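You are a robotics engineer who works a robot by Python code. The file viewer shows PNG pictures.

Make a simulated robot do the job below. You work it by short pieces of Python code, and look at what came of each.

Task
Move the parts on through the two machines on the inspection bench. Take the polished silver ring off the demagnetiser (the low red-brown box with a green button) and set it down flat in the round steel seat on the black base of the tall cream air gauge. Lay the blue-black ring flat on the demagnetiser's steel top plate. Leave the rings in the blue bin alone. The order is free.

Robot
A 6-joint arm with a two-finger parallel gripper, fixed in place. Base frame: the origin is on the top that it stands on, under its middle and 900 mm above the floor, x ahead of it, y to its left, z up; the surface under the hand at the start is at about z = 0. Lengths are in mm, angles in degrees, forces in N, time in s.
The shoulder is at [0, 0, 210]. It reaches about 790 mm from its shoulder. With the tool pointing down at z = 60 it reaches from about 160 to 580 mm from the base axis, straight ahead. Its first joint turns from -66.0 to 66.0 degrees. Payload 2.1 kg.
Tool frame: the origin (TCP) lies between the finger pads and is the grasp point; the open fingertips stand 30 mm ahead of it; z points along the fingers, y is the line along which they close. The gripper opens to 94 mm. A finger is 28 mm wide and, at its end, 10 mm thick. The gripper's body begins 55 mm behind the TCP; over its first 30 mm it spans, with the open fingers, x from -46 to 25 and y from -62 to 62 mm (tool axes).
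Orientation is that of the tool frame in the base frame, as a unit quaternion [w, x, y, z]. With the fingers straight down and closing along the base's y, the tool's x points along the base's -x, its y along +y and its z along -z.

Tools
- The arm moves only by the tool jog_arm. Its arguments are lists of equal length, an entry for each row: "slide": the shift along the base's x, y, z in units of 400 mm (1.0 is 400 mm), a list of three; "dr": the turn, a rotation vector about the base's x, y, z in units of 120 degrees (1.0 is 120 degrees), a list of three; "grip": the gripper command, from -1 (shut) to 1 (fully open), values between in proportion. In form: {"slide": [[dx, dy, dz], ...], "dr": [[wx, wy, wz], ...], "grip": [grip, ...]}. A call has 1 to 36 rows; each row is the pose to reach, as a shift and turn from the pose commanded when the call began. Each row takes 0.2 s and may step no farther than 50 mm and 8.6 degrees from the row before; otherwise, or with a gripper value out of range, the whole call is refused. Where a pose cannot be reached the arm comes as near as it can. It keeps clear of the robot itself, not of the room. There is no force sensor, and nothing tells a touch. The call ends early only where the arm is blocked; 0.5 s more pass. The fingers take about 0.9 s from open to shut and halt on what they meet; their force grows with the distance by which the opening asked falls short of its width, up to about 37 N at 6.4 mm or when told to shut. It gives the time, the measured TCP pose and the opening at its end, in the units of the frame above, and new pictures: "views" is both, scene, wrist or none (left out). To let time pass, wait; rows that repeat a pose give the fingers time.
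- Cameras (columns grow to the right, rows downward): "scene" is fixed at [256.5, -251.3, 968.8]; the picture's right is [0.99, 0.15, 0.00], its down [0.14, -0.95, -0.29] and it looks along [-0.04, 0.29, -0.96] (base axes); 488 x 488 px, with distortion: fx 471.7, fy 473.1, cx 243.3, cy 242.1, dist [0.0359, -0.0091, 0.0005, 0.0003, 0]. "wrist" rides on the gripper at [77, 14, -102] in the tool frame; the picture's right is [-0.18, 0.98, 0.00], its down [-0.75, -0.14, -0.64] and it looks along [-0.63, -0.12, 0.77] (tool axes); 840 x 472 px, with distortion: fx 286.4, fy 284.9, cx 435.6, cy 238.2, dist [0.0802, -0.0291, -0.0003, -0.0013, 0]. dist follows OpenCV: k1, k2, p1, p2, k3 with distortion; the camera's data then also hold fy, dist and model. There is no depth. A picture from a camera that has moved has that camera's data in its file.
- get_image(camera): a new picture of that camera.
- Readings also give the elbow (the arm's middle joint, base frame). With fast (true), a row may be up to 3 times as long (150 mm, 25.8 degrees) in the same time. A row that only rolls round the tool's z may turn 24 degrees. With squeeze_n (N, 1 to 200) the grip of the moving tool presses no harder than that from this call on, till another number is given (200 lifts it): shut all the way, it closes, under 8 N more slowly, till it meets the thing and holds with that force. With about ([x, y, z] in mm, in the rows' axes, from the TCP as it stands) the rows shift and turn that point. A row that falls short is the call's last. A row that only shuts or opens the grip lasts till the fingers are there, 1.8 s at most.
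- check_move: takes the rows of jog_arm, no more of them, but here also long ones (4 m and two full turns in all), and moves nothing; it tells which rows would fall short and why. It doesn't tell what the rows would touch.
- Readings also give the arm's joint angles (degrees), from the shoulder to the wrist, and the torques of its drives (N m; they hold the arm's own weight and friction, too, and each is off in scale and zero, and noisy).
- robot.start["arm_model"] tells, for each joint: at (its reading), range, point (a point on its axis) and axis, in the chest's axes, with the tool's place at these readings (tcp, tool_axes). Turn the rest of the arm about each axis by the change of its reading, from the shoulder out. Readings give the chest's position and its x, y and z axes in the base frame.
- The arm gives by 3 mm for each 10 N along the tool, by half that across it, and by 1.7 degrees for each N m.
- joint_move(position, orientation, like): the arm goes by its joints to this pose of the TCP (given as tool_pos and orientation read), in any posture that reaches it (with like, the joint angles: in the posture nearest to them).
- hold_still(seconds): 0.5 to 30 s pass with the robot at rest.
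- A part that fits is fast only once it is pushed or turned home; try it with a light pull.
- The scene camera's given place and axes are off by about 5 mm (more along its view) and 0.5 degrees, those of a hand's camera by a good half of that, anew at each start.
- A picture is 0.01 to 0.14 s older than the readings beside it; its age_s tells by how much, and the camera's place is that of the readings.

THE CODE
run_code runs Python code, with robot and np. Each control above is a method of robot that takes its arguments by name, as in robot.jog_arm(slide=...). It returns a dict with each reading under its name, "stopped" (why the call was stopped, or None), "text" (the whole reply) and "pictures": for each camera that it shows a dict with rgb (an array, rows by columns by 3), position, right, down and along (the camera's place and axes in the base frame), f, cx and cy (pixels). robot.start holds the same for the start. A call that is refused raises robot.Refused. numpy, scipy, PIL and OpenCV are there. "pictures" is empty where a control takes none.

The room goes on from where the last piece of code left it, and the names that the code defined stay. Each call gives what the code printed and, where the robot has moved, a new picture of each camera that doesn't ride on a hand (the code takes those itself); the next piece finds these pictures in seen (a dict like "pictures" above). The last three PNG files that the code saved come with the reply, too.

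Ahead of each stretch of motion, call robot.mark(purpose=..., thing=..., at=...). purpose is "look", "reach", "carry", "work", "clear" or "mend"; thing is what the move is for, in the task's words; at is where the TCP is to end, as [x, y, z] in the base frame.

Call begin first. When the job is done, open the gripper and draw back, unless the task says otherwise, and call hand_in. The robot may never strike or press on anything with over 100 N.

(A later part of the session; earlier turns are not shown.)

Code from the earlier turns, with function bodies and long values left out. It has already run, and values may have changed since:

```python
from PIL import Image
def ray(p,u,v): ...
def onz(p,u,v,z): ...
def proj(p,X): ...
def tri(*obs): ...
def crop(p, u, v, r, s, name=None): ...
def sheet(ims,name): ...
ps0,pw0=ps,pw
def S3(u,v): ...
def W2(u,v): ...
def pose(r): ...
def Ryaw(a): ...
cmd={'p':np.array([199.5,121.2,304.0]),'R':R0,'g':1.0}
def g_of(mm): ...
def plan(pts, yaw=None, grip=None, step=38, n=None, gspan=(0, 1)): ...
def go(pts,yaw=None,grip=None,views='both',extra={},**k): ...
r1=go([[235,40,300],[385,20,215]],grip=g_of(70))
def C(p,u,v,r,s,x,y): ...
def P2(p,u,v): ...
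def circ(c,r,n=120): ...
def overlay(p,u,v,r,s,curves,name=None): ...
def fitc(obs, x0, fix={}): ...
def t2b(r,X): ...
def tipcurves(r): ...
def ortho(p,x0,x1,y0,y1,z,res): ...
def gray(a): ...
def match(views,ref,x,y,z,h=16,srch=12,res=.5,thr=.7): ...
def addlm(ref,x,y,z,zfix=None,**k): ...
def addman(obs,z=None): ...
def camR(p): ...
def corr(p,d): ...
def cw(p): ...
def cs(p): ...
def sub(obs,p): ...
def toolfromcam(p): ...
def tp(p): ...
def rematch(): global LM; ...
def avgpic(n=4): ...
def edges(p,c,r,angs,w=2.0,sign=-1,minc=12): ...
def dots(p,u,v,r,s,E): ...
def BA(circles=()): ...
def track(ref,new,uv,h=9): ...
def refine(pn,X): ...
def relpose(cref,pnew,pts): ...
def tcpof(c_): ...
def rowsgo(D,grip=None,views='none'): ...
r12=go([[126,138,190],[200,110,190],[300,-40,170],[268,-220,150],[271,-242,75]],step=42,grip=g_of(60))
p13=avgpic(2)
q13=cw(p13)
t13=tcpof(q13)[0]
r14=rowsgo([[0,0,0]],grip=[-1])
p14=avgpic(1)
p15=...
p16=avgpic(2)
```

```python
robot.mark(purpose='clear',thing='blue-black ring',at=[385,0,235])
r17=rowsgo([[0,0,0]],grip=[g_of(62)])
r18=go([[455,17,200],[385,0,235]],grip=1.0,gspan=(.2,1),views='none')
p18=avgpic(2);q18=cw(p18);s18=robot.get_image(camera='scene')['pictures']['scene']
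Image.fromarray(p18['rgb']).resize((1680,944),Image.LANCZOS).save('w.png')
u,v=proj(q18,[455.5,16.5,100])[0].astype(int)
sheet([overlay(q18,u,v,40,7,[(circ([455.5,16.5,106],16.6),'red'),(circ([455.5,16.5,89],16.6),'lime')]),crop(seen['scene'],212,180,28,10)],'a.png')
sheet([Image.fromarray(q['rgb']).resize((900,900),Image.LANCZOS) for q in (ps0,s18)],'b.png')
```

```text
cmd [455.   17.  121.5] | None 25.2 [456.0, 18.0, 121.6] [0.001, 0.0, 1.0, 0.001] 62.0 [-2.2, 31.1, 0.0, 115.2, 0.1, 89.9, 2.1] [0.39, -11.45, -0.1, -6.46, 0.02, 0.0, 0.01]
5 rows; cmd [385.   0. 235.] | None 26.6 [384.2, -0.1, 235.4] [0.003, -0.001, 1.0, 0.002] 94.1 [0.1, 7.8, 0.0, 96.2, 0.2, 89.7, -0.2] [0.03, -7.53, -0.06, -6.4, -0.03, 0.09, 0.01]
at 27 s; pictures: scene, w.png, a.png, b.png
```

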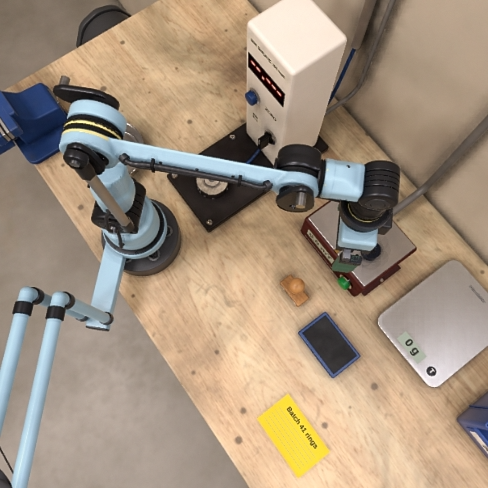

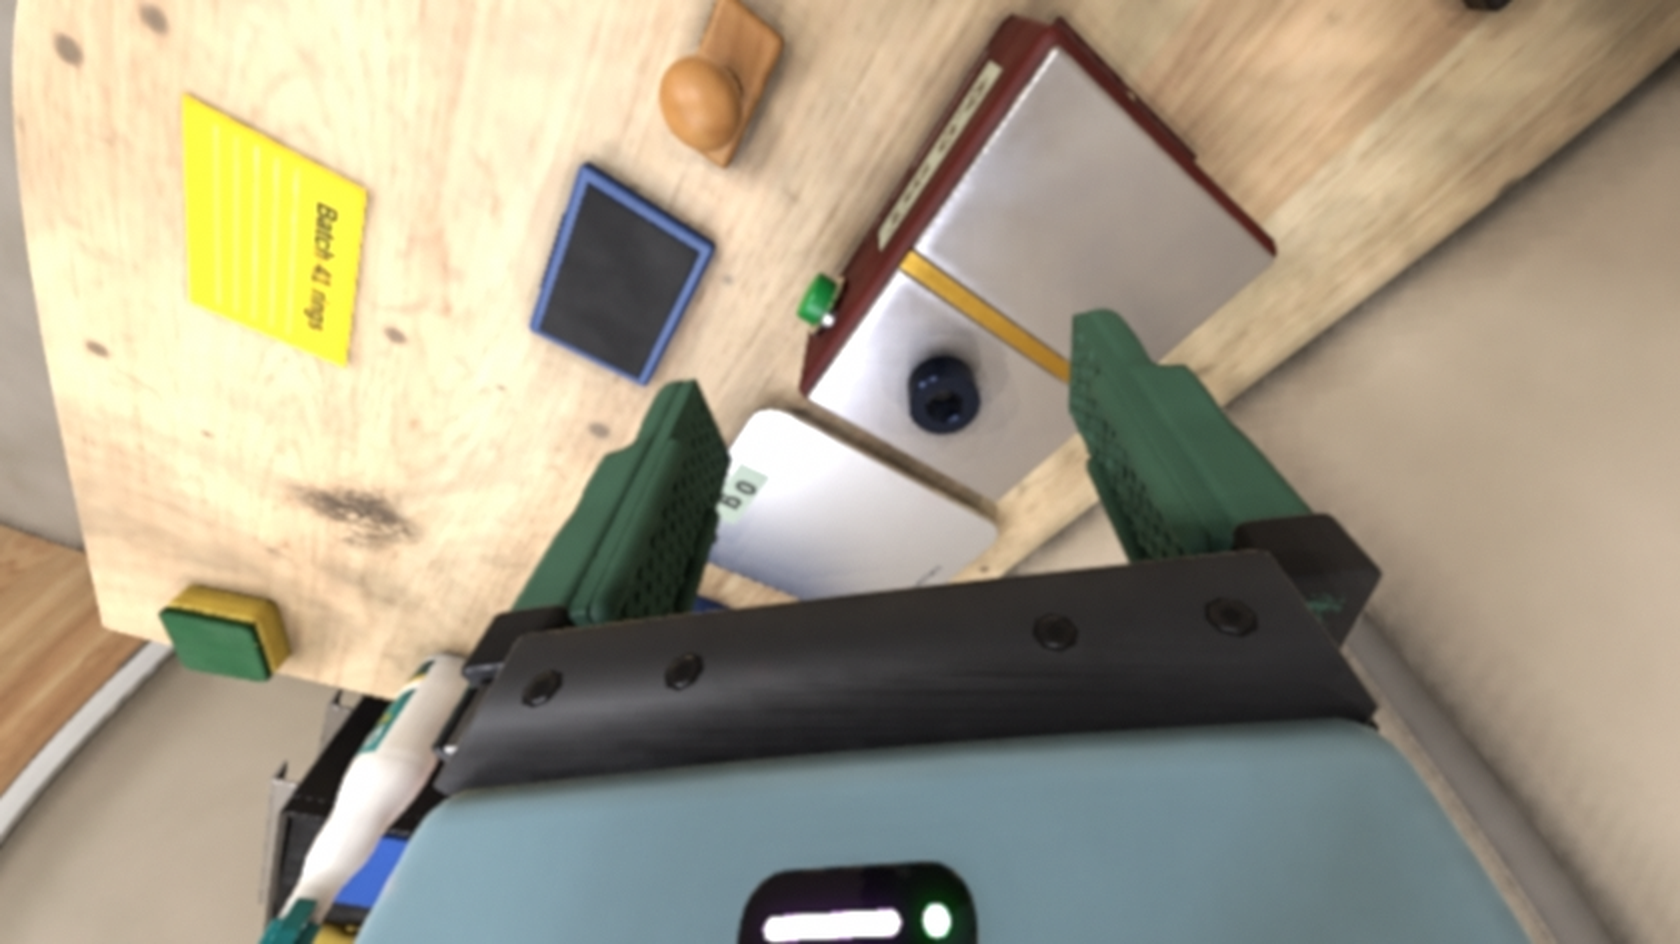

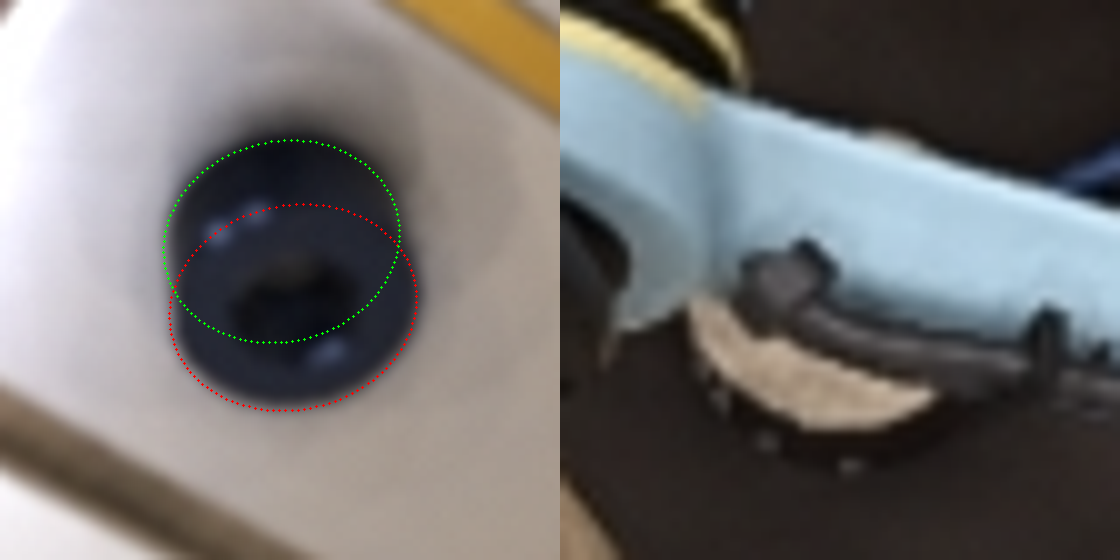

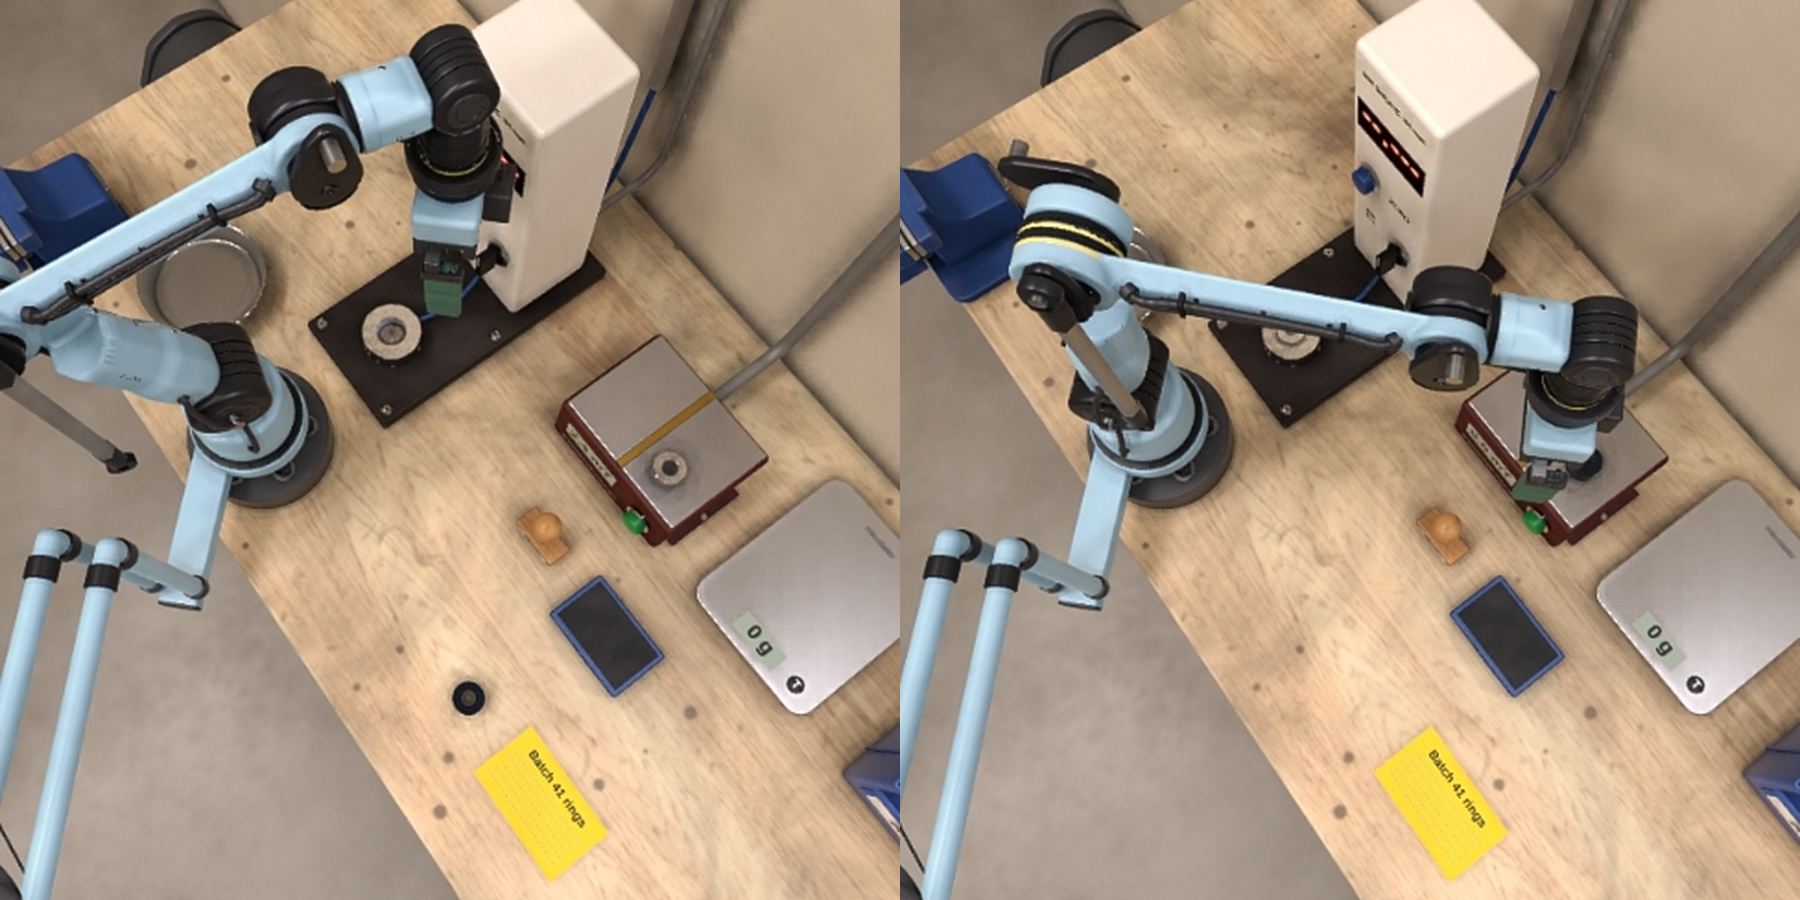

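```python
s19=robot.get_image(camera='scene')['pictures']['scene']
sheet([crop(q,212,180,25,10) for q in (ps0,r12['pictures']['scene'],s19)],'a.png')
sheet([crop(q,268,100,55,6) for q in (r1['pictures']['scene'],s19)],'b.png')
```

```text
at 27 s; pictures: a.png, b.png
```

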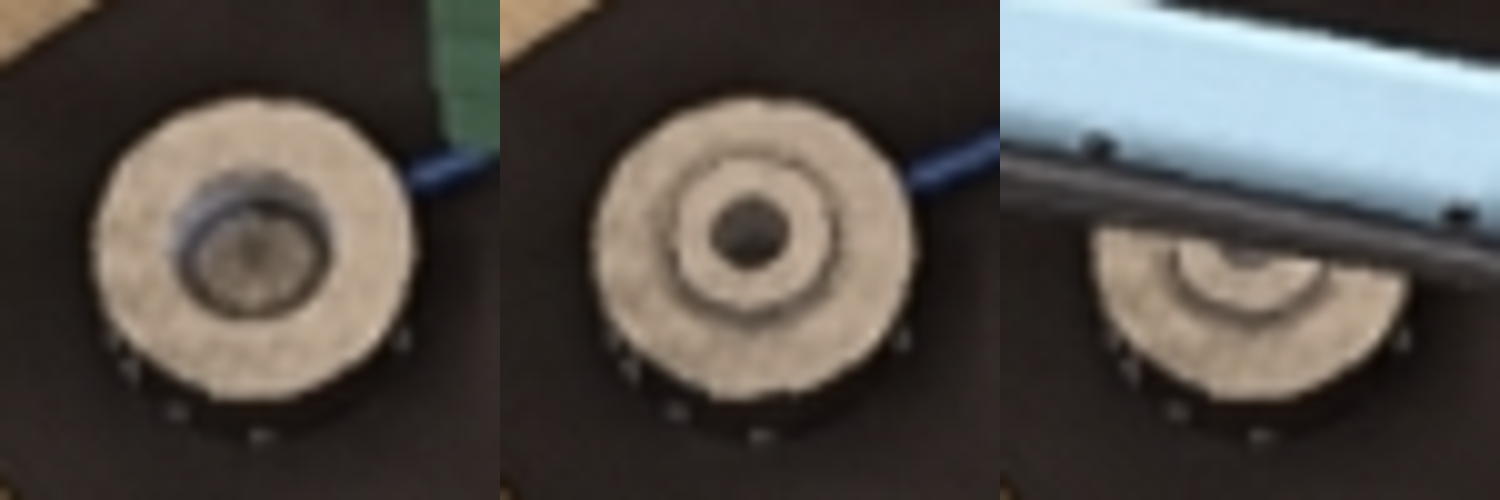

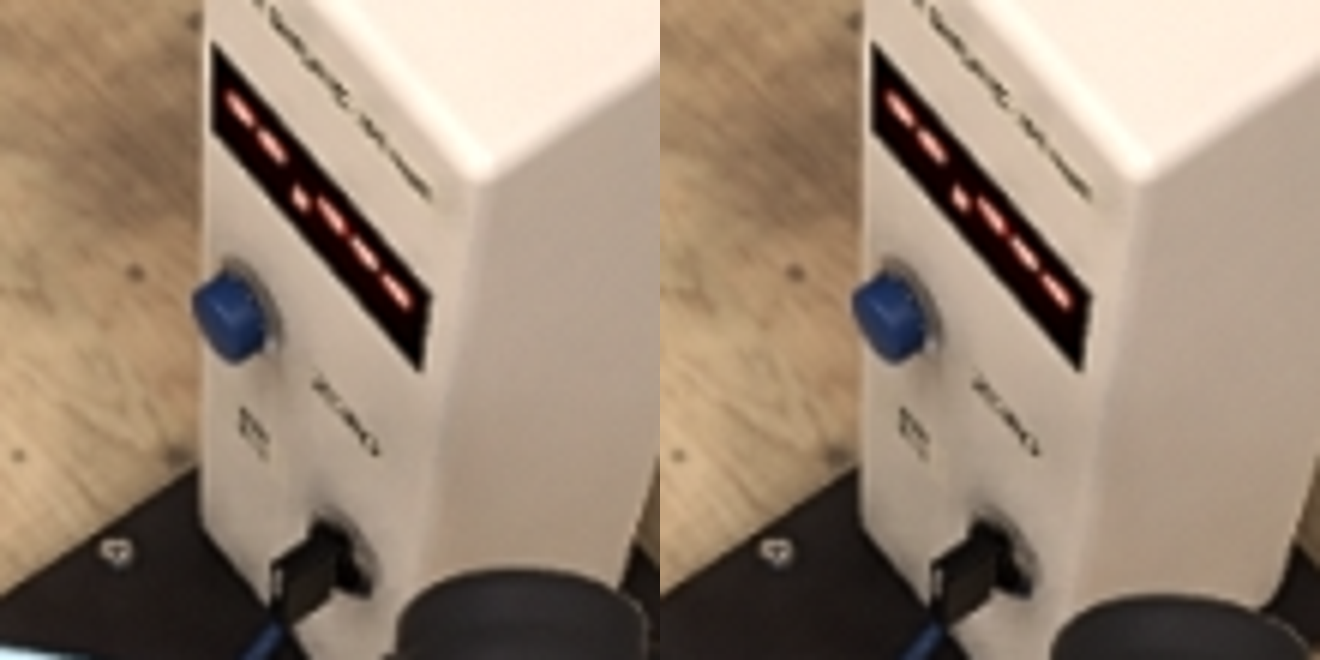

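Request:
hand_in()

```text
Handed in.
```

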